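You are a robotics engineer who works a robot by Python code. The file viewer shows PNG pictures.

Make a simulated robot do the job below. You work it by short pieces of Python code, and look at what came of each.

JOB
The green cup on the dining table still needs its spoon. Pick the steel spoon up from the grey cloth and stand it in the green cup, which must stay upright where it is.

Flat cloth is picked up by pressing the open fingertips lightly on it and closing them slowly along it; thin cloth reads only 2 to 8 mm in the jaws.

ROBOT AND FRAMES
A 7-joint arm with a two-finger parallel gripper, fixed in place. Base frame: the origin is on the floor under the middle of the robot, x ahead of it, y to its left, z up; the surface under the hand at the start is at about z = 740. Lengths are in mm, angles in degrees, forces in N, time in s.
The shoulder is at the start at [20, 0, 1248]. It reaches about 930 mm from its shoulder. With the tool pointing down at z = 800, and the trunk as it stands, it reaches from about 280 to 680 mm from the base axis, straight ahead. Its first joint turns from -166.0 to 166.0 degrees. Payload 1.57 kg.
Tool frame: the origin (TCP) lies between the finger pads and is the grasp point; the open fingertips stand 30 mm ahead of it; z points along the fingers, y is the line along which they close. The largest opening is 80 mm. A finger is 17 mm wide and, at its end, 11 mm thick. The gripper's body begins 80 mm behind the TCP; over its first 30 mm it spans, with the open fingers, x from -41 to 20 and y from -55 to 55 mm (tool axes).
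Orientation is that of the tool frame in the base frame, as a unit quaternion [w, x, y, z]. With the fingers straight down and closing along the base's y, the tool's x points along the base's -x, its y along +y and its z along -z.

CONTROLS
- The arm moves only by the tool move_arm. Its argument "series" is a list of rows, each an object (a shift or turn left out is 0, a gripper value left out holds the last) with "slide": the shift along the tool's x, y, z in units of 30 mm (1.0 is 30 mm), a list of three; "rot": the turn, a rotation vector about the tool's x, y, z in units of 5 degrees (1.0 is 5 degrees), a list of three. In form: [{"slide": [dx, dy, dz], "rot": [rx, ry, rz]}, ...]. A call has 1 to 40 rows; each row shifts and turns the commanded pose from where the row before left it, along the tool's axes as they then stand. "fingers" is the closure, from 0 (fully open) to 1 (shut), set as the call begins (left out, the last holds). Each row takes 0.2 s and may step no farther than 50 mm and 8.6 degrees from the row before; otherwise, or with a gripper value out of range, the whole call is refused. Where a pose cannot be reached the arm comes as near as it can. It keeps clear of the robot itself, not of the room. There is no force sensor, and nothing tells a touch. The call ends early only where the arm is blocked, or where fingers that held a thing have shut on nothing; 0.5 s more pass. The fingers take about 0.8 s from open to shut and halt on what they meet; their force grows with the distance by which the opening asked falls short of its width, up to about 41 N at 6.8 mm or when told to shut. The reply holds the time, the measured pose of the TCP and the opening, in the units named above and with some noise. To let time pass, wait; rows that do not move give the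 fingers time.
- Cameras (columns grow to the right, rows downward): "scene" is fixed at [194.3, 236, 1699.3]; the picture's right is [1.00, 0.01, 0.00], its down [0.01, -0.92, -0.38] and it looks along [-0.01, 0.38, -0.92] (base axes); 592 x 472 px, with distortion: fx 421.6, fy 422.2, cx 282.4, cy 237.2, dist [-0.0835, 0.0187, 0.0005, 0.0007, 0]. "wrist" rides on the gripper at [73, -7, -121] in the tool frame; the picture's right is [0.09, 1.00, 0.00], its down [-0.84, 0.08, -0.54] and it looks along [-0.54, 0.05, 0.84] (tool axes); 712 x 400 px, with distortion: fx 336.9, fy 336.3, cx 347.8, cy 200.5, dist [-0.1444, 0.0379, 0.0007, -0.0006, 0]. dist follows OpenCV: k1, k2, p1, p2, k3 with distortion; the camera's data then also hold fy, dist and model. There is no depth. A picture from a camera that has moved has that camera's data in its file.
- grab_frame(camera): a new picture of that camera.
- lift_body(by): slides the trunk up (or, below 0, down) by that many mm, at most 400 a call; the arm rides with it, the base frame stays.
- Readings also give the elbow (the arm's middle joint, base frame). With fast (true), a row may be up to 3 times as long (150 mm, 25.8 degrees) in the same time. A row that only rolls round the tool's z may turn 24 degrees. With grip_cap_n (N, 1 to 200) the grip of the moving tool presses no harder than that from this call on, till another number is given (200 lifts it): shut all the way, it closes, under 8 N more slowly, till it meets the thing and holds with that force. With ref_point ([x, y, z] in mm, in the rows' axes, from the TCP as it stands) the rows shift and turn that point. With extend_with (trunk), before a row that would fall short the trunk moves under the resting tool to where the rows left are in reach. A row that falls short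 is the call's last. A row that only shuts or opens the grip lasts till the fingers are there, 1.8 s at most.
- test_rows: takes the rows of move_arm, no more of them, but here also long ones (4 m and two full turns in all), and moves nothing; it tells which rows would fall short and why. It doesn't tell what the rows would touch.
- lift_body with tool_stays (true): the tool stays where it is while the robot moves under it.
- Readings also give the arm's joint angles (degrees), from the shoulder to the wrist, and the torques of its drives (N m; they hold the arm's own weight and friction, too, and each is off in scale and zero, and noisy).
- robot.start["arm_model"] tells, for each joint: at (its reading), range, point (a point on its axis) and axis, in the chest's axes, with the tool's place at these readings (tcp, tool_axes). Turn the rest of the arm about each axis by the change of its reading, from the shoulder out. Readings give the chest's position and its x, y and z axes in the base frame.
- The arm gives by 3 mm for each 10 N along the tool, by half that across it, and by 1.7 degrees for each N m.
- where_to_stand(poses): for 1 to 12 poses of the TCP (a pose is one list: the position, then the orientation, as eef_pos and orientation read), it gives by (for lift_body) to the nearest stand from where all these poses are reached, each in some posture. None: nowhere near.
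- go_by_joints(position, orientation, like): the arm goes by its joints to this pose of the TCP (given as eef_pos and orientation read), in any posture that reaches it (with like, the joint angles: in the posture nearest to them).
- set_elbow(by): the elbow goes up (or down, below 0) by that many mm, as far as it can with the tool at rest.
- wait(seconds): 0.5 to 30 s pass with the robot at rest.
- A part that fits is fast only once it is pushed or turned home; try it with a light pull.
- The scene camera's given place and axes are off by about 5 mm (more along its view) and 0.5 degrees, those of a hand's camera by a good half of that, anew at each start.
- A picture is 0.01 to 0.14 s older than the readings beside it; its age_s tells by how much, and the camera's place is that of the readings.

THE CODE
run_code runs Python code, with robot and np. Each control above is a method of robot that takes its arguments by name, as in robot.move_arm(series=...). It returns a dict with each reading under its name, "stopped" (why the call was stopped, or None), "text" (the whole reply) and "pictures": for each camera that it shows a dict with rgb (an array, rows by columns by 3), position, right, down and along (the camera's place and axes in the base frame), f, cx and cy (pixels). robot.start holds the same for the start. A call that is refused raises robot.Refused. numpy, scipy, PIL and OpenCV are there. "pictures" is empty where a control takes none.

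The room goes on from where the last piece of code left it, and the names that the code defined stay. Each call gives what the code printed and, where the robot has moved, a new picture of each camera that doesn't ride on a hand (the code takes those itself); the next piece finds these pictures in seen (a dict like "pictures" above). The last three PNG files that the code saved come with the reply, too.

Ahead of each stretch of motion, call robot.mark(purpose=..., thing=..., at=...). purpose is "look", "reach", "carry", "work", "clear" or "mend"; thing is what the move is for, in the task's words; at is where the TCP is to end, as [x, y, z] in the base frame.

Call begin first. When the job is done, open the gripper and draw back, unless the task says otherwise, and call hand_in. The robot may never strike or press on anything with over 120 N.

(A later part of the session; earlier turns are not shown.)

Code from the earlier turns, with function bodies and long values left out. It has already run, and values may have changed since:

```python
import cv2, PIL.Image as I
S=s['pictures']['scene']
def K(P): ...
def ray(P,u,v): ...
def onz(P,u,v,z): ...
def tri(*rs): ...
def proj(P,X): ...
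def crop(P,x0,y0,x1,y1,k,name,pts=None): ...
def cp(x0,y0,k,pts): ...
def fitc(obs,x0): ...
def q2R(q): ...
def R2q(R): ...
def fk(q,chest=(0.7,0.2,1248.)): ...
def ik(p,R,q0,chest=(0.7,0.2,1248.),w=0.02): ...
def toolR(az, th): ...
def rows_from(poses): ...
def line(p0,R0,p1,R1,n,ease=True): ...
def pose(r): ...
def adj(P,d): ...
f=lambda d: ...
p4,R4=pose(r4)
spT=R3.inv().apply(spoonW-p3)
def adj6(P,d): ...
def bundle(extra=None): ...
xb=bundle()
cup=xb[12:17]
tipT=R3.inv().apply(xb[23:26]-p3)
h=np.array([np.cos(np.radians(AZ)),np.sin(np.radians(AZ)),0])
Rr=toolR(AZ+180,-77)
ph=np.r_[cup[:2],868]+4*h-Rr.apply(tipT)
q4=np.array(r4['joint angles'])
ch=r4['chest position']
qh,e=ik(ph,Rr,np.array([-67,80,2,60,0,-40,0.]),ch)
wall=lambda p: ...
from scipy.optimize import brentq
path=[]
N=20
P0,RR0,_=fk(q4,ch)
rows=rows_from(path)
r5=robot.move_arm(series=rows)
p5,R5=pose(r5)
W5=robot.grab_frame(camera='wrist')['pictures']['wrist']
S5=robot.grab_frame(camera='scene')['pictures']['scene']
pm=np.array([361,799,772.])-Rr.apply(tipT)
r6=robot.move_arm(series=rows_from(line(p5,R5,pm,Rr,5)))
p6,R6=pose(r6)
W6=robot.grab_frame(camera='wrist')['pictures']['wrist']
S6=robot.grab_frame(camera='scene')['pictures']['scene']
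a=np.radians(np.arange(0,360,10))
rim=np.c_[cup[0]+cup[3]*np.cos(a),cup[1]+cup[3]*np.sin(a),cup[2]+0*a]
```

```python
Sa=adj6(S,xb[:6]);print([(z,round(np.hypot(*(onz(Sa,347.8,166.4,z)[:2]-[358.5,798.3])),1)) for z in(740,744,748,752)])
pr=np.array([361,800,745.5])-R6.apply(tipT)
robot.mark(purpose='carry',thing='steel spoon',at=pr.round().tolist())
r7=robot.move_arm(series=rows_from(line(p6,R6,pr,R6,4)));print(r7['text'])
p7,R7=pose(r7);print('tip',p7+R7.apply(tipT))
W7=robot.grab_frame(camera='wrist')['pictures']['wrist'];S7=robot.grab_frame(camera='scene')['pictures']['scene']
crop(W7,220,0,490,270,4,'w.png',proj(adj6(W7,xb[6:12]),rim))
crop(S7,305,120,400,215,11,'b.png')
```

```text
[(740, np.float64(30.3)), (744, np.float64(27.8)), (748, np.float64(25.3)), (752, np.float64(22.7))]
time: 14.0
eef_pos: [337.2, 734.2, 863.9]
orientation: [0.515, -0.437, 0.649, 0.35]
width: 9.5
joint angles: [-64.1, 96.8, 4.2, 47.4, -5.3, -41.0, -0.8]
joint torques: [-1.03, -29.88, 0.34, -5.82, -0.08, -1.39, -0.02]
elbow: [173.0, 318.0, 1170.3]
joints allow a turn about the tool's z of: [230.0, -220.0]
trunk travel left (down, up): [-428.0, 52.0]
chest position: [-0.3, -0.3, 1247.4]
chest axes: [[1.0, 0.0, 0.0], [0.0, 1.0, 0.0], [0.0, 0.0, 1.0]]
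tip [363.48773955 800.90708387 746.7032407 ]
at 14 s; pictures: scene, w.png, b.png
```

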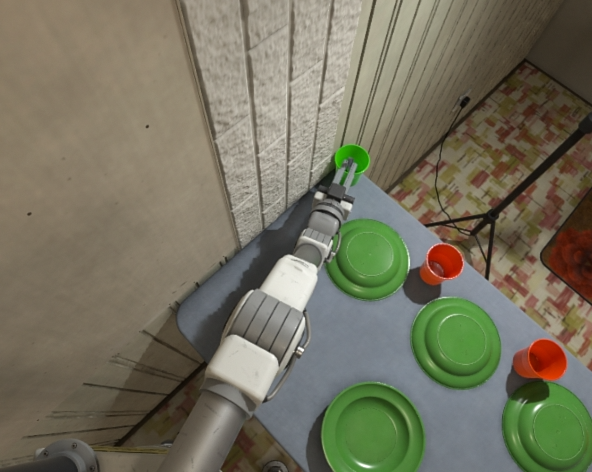

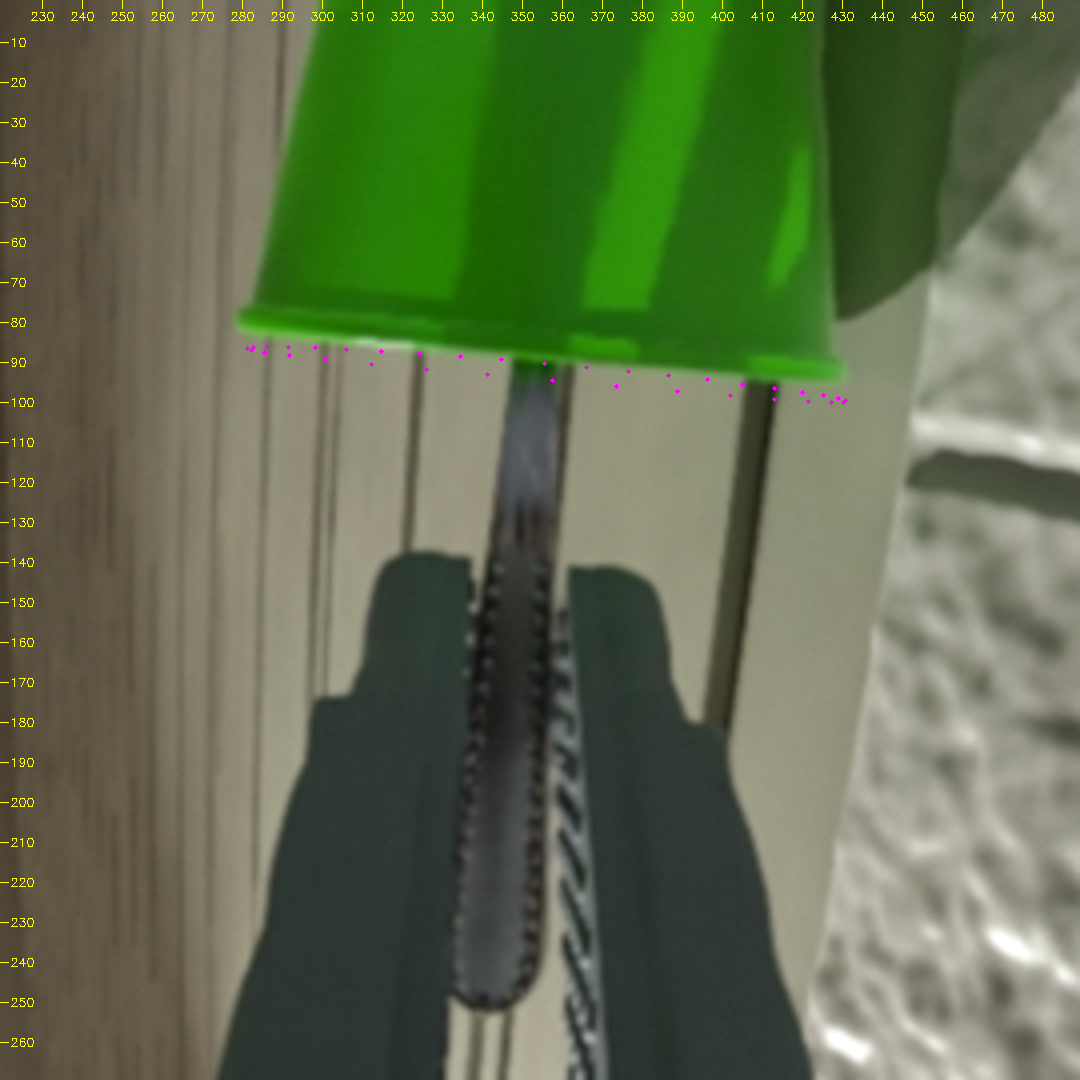

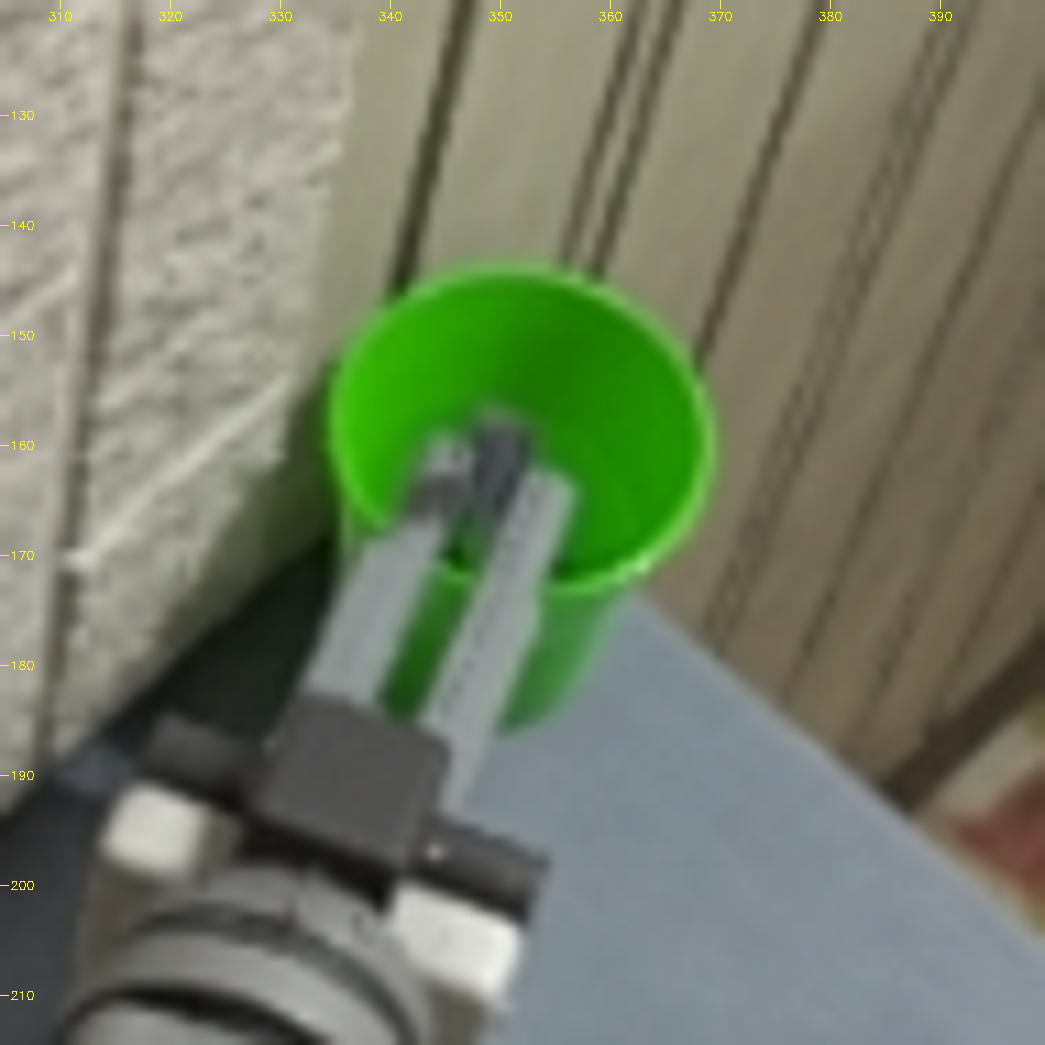

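```python
pe=p7+[0,0,-3]-1.0*h
robot.mark(purpose='carry',thing='steel spoon',at=pe.round().tolist())
r8=robot.move_arm(series=rows_from([(p7,R7),(pe,R7)]));print(r8['eef_pos'],r8['width'],r8['stopped'])
robot.mark(purpose='clear',thing='steel spoon',at=pe.round().tolist())
r9=robot.move_arm(series=[{}],fingers=0.45);print(r9['text'])
W9=robot.grab_frame(camera='wrist')['pictures']['wrist'];S9=robot.grab_frame(camera='scene')['pictures']['scene']
crop(W9,220,0,490,270,4,'w.png',proj(adj6(W9,xb[6:12]),rim))
crop(S9,305,120,400,215,11,'b.png')
```

```text
[335.6, 733.1, 862.1] 9.5 None
time: 15.2
eef_pos: [335.5, 733.0, 862.0]
orientation: [0.518, -0.438, 0.647, 0.348]
width: 43.5
joint angles: [-64.3, 97.1, 4.0, 47.4, -5.0, -41.6, -1.3]
joint torques: [-0.7, -29.41, 0.58, -5.51, -0.01, -1.22, -0.01]
elbow: [171.3, 319.4, 1166.7]
joints allow a turn about the tool's z of: [230.0, -220.0]
trunk travel left (down, up): [-428.0, 52.0]
chest position: [-0.3, -0.3, 1247.4]
chest axes: [[1.0, 0.0, 0.0], [0.0, 1.0, 0.0], [0.0, 0.0, 1.0]]
at 15 s; pictures: scene, w.png, b.png
```

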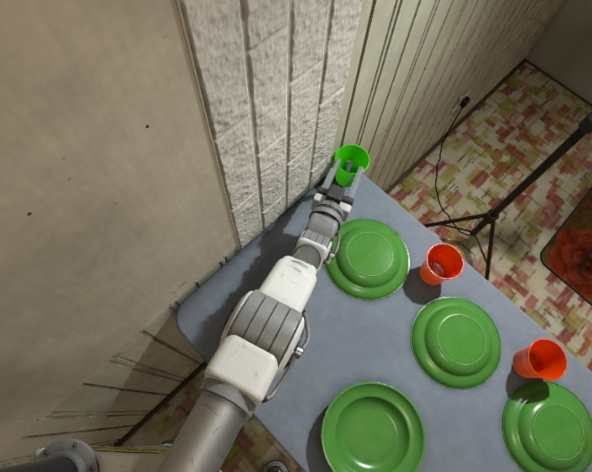

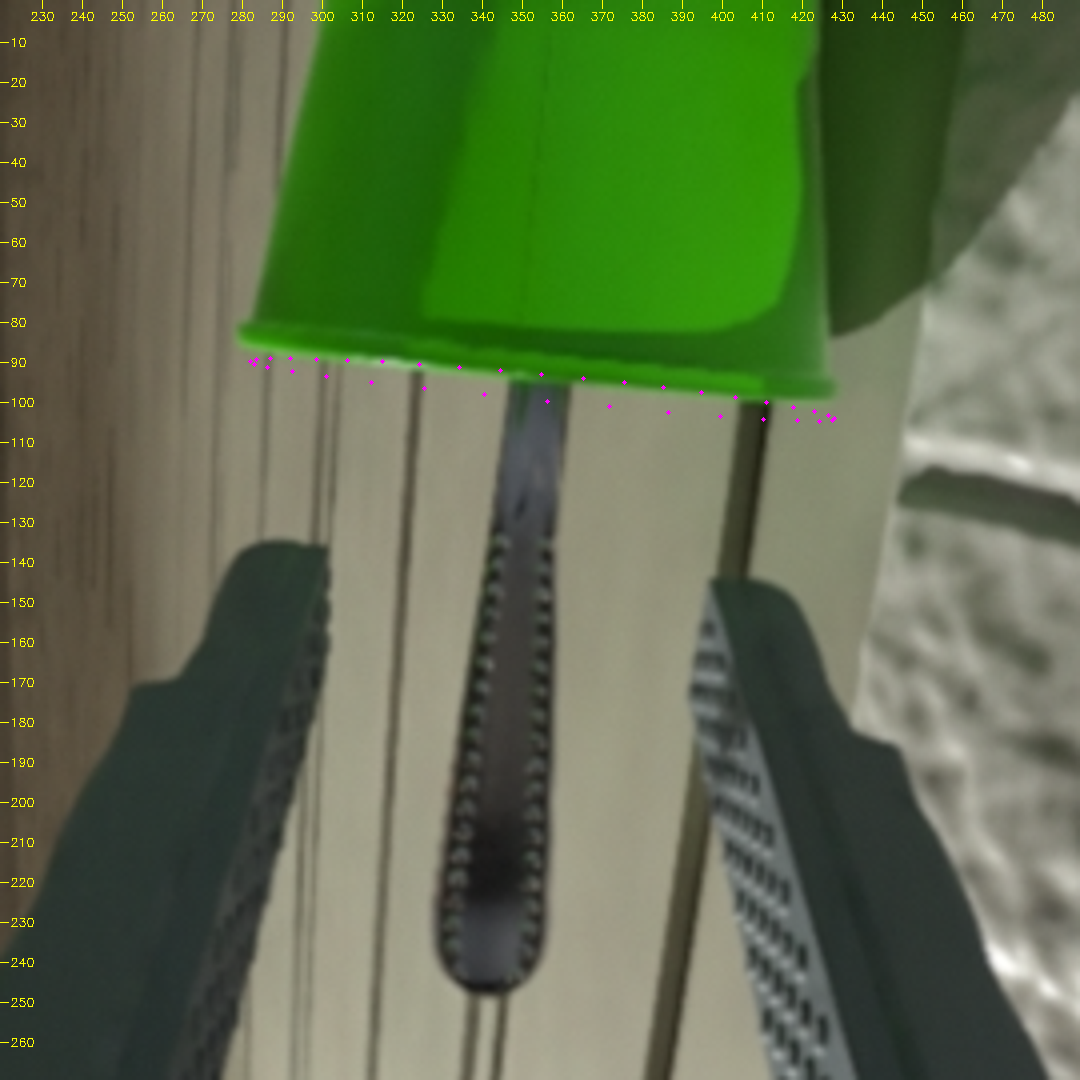

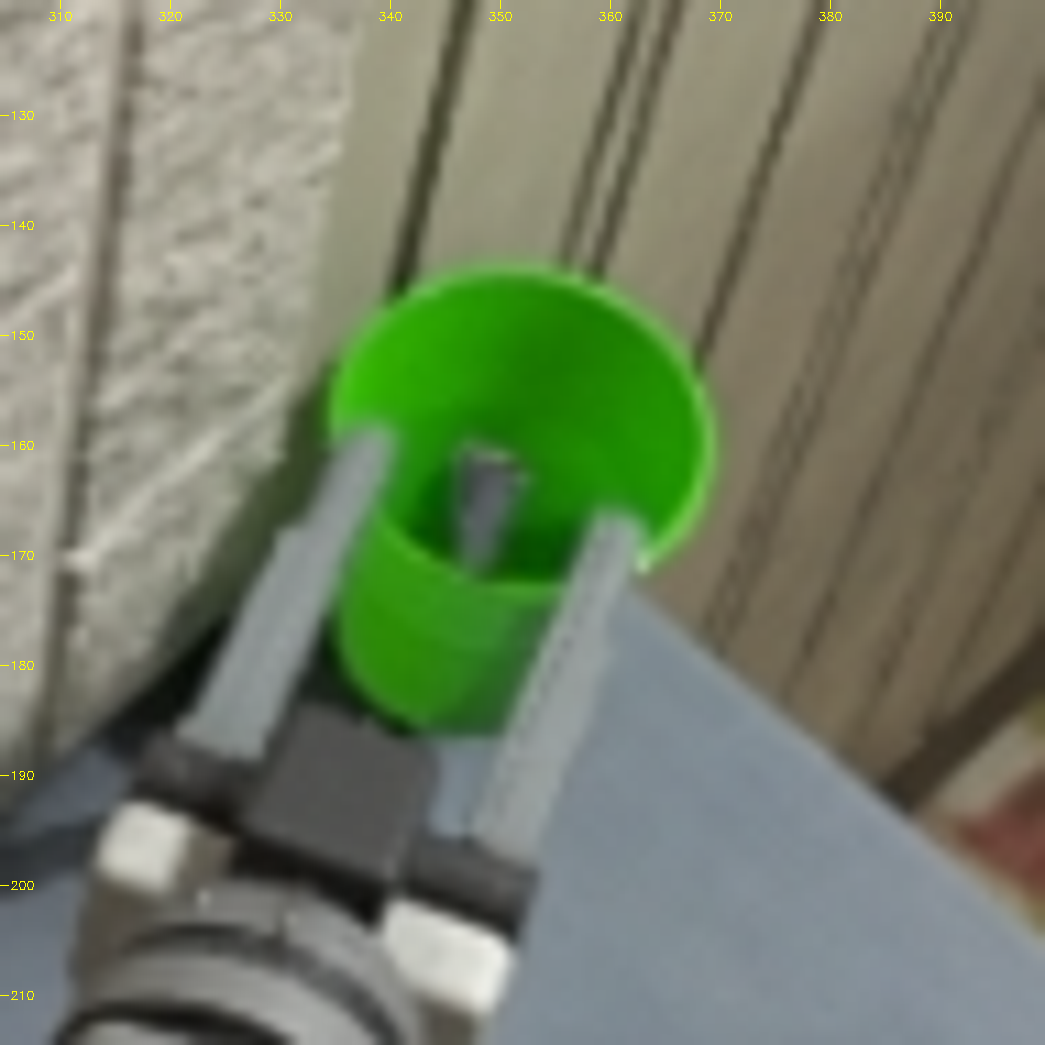

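```python
p9,R9=pose(r9);pb=p9+R9.apply([0,0,-150])+[0,0,15]
rows=rows_from(line(p9,R9,pb,R9,6));print(robot.test_rows(series=rows)['text'])
robot.mark(purpose='clear',thing='steel spoon',at=pb.round().tolist())
r10=robot.move_arm(series=rows,fingers=0.0);print(r10['text'])
W10=robot.grab_frame(camera='wrist')['pictures']['wrist'];S10=robot.grab_frame(camera='scene')['pictures']['scene']
I.fromarray(W10['rgb'][::-1,::-1]).resize((1424,800),I.LANCZOS).save('w.png')
I.fromarray(np.hstack([S['rgb'][130:205,315:390],S10['rgb'][130:205,315:390]])).resize((1500,750),I.BICUBIC).save('b.png')
```

```text
every row is in reach
time: 16.9
eef_pos: [281.6, 596.5, 909.5]
orientation: [0.517, -0.438, 0.649, 0.347]
width: 79.5
joint angles: [-62.7, 77.3, 3.3, 96.0, -4.0, -70.0, -3.0]
joint torques: [-1.43, -24.85, 0.73, -2.82, -0.04, -1.32, -0.06]
elbow: [183.7, 321.3, 1292.4]
joints allow a turn about the tool's z of: [250.0, -140.0]
trunk travel left (down, up): [-428.0, 52.0]
chest position: [0.1, 0.3, 1248.1]
chest axes: [[1.0, 0.0, 0.0], [0.0, 1.0, -0.0001], [0.0, 0.0001, 1.0]]
at 17 s; pictures: scene, w.png, b.png
```

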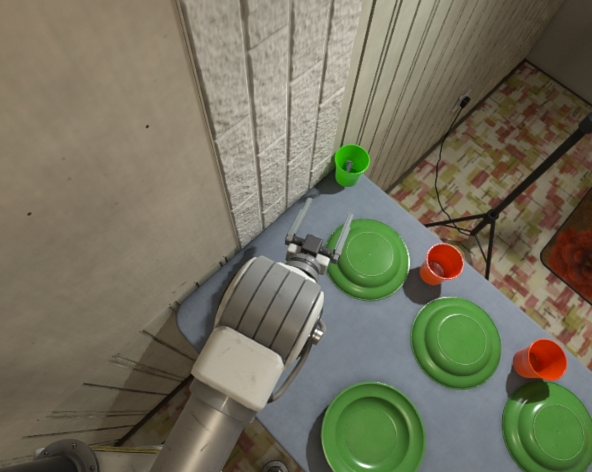

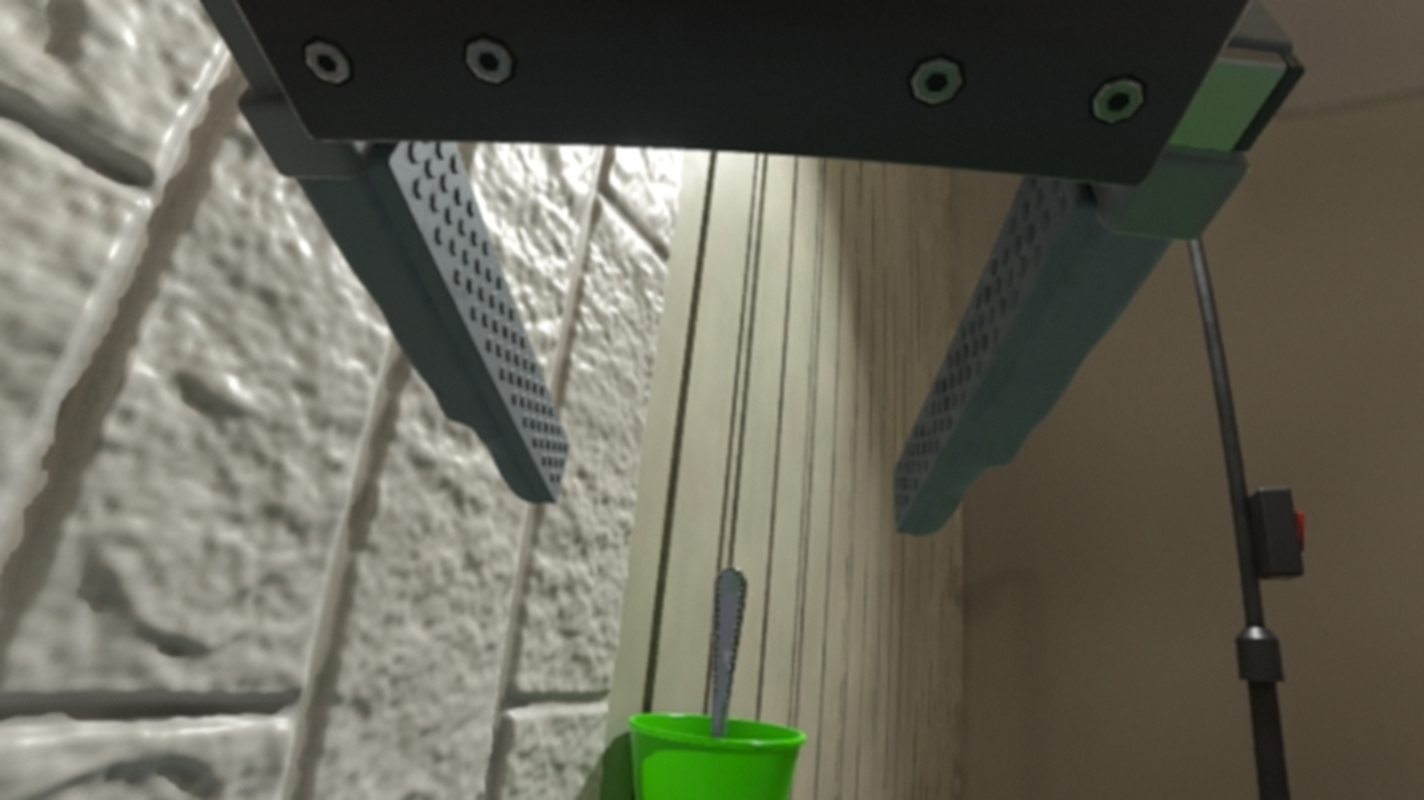

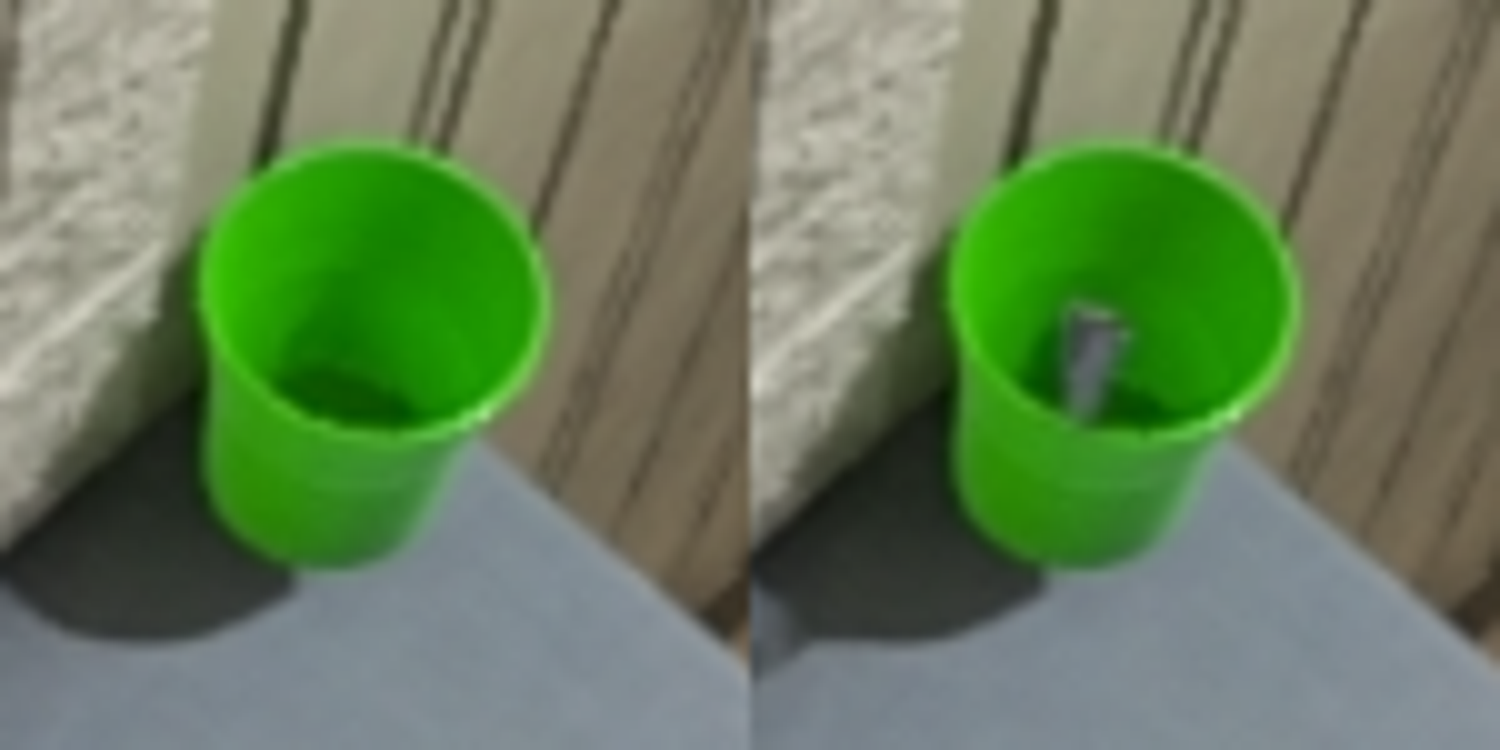

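Request:
hand_in()

```text
Handed in.
```

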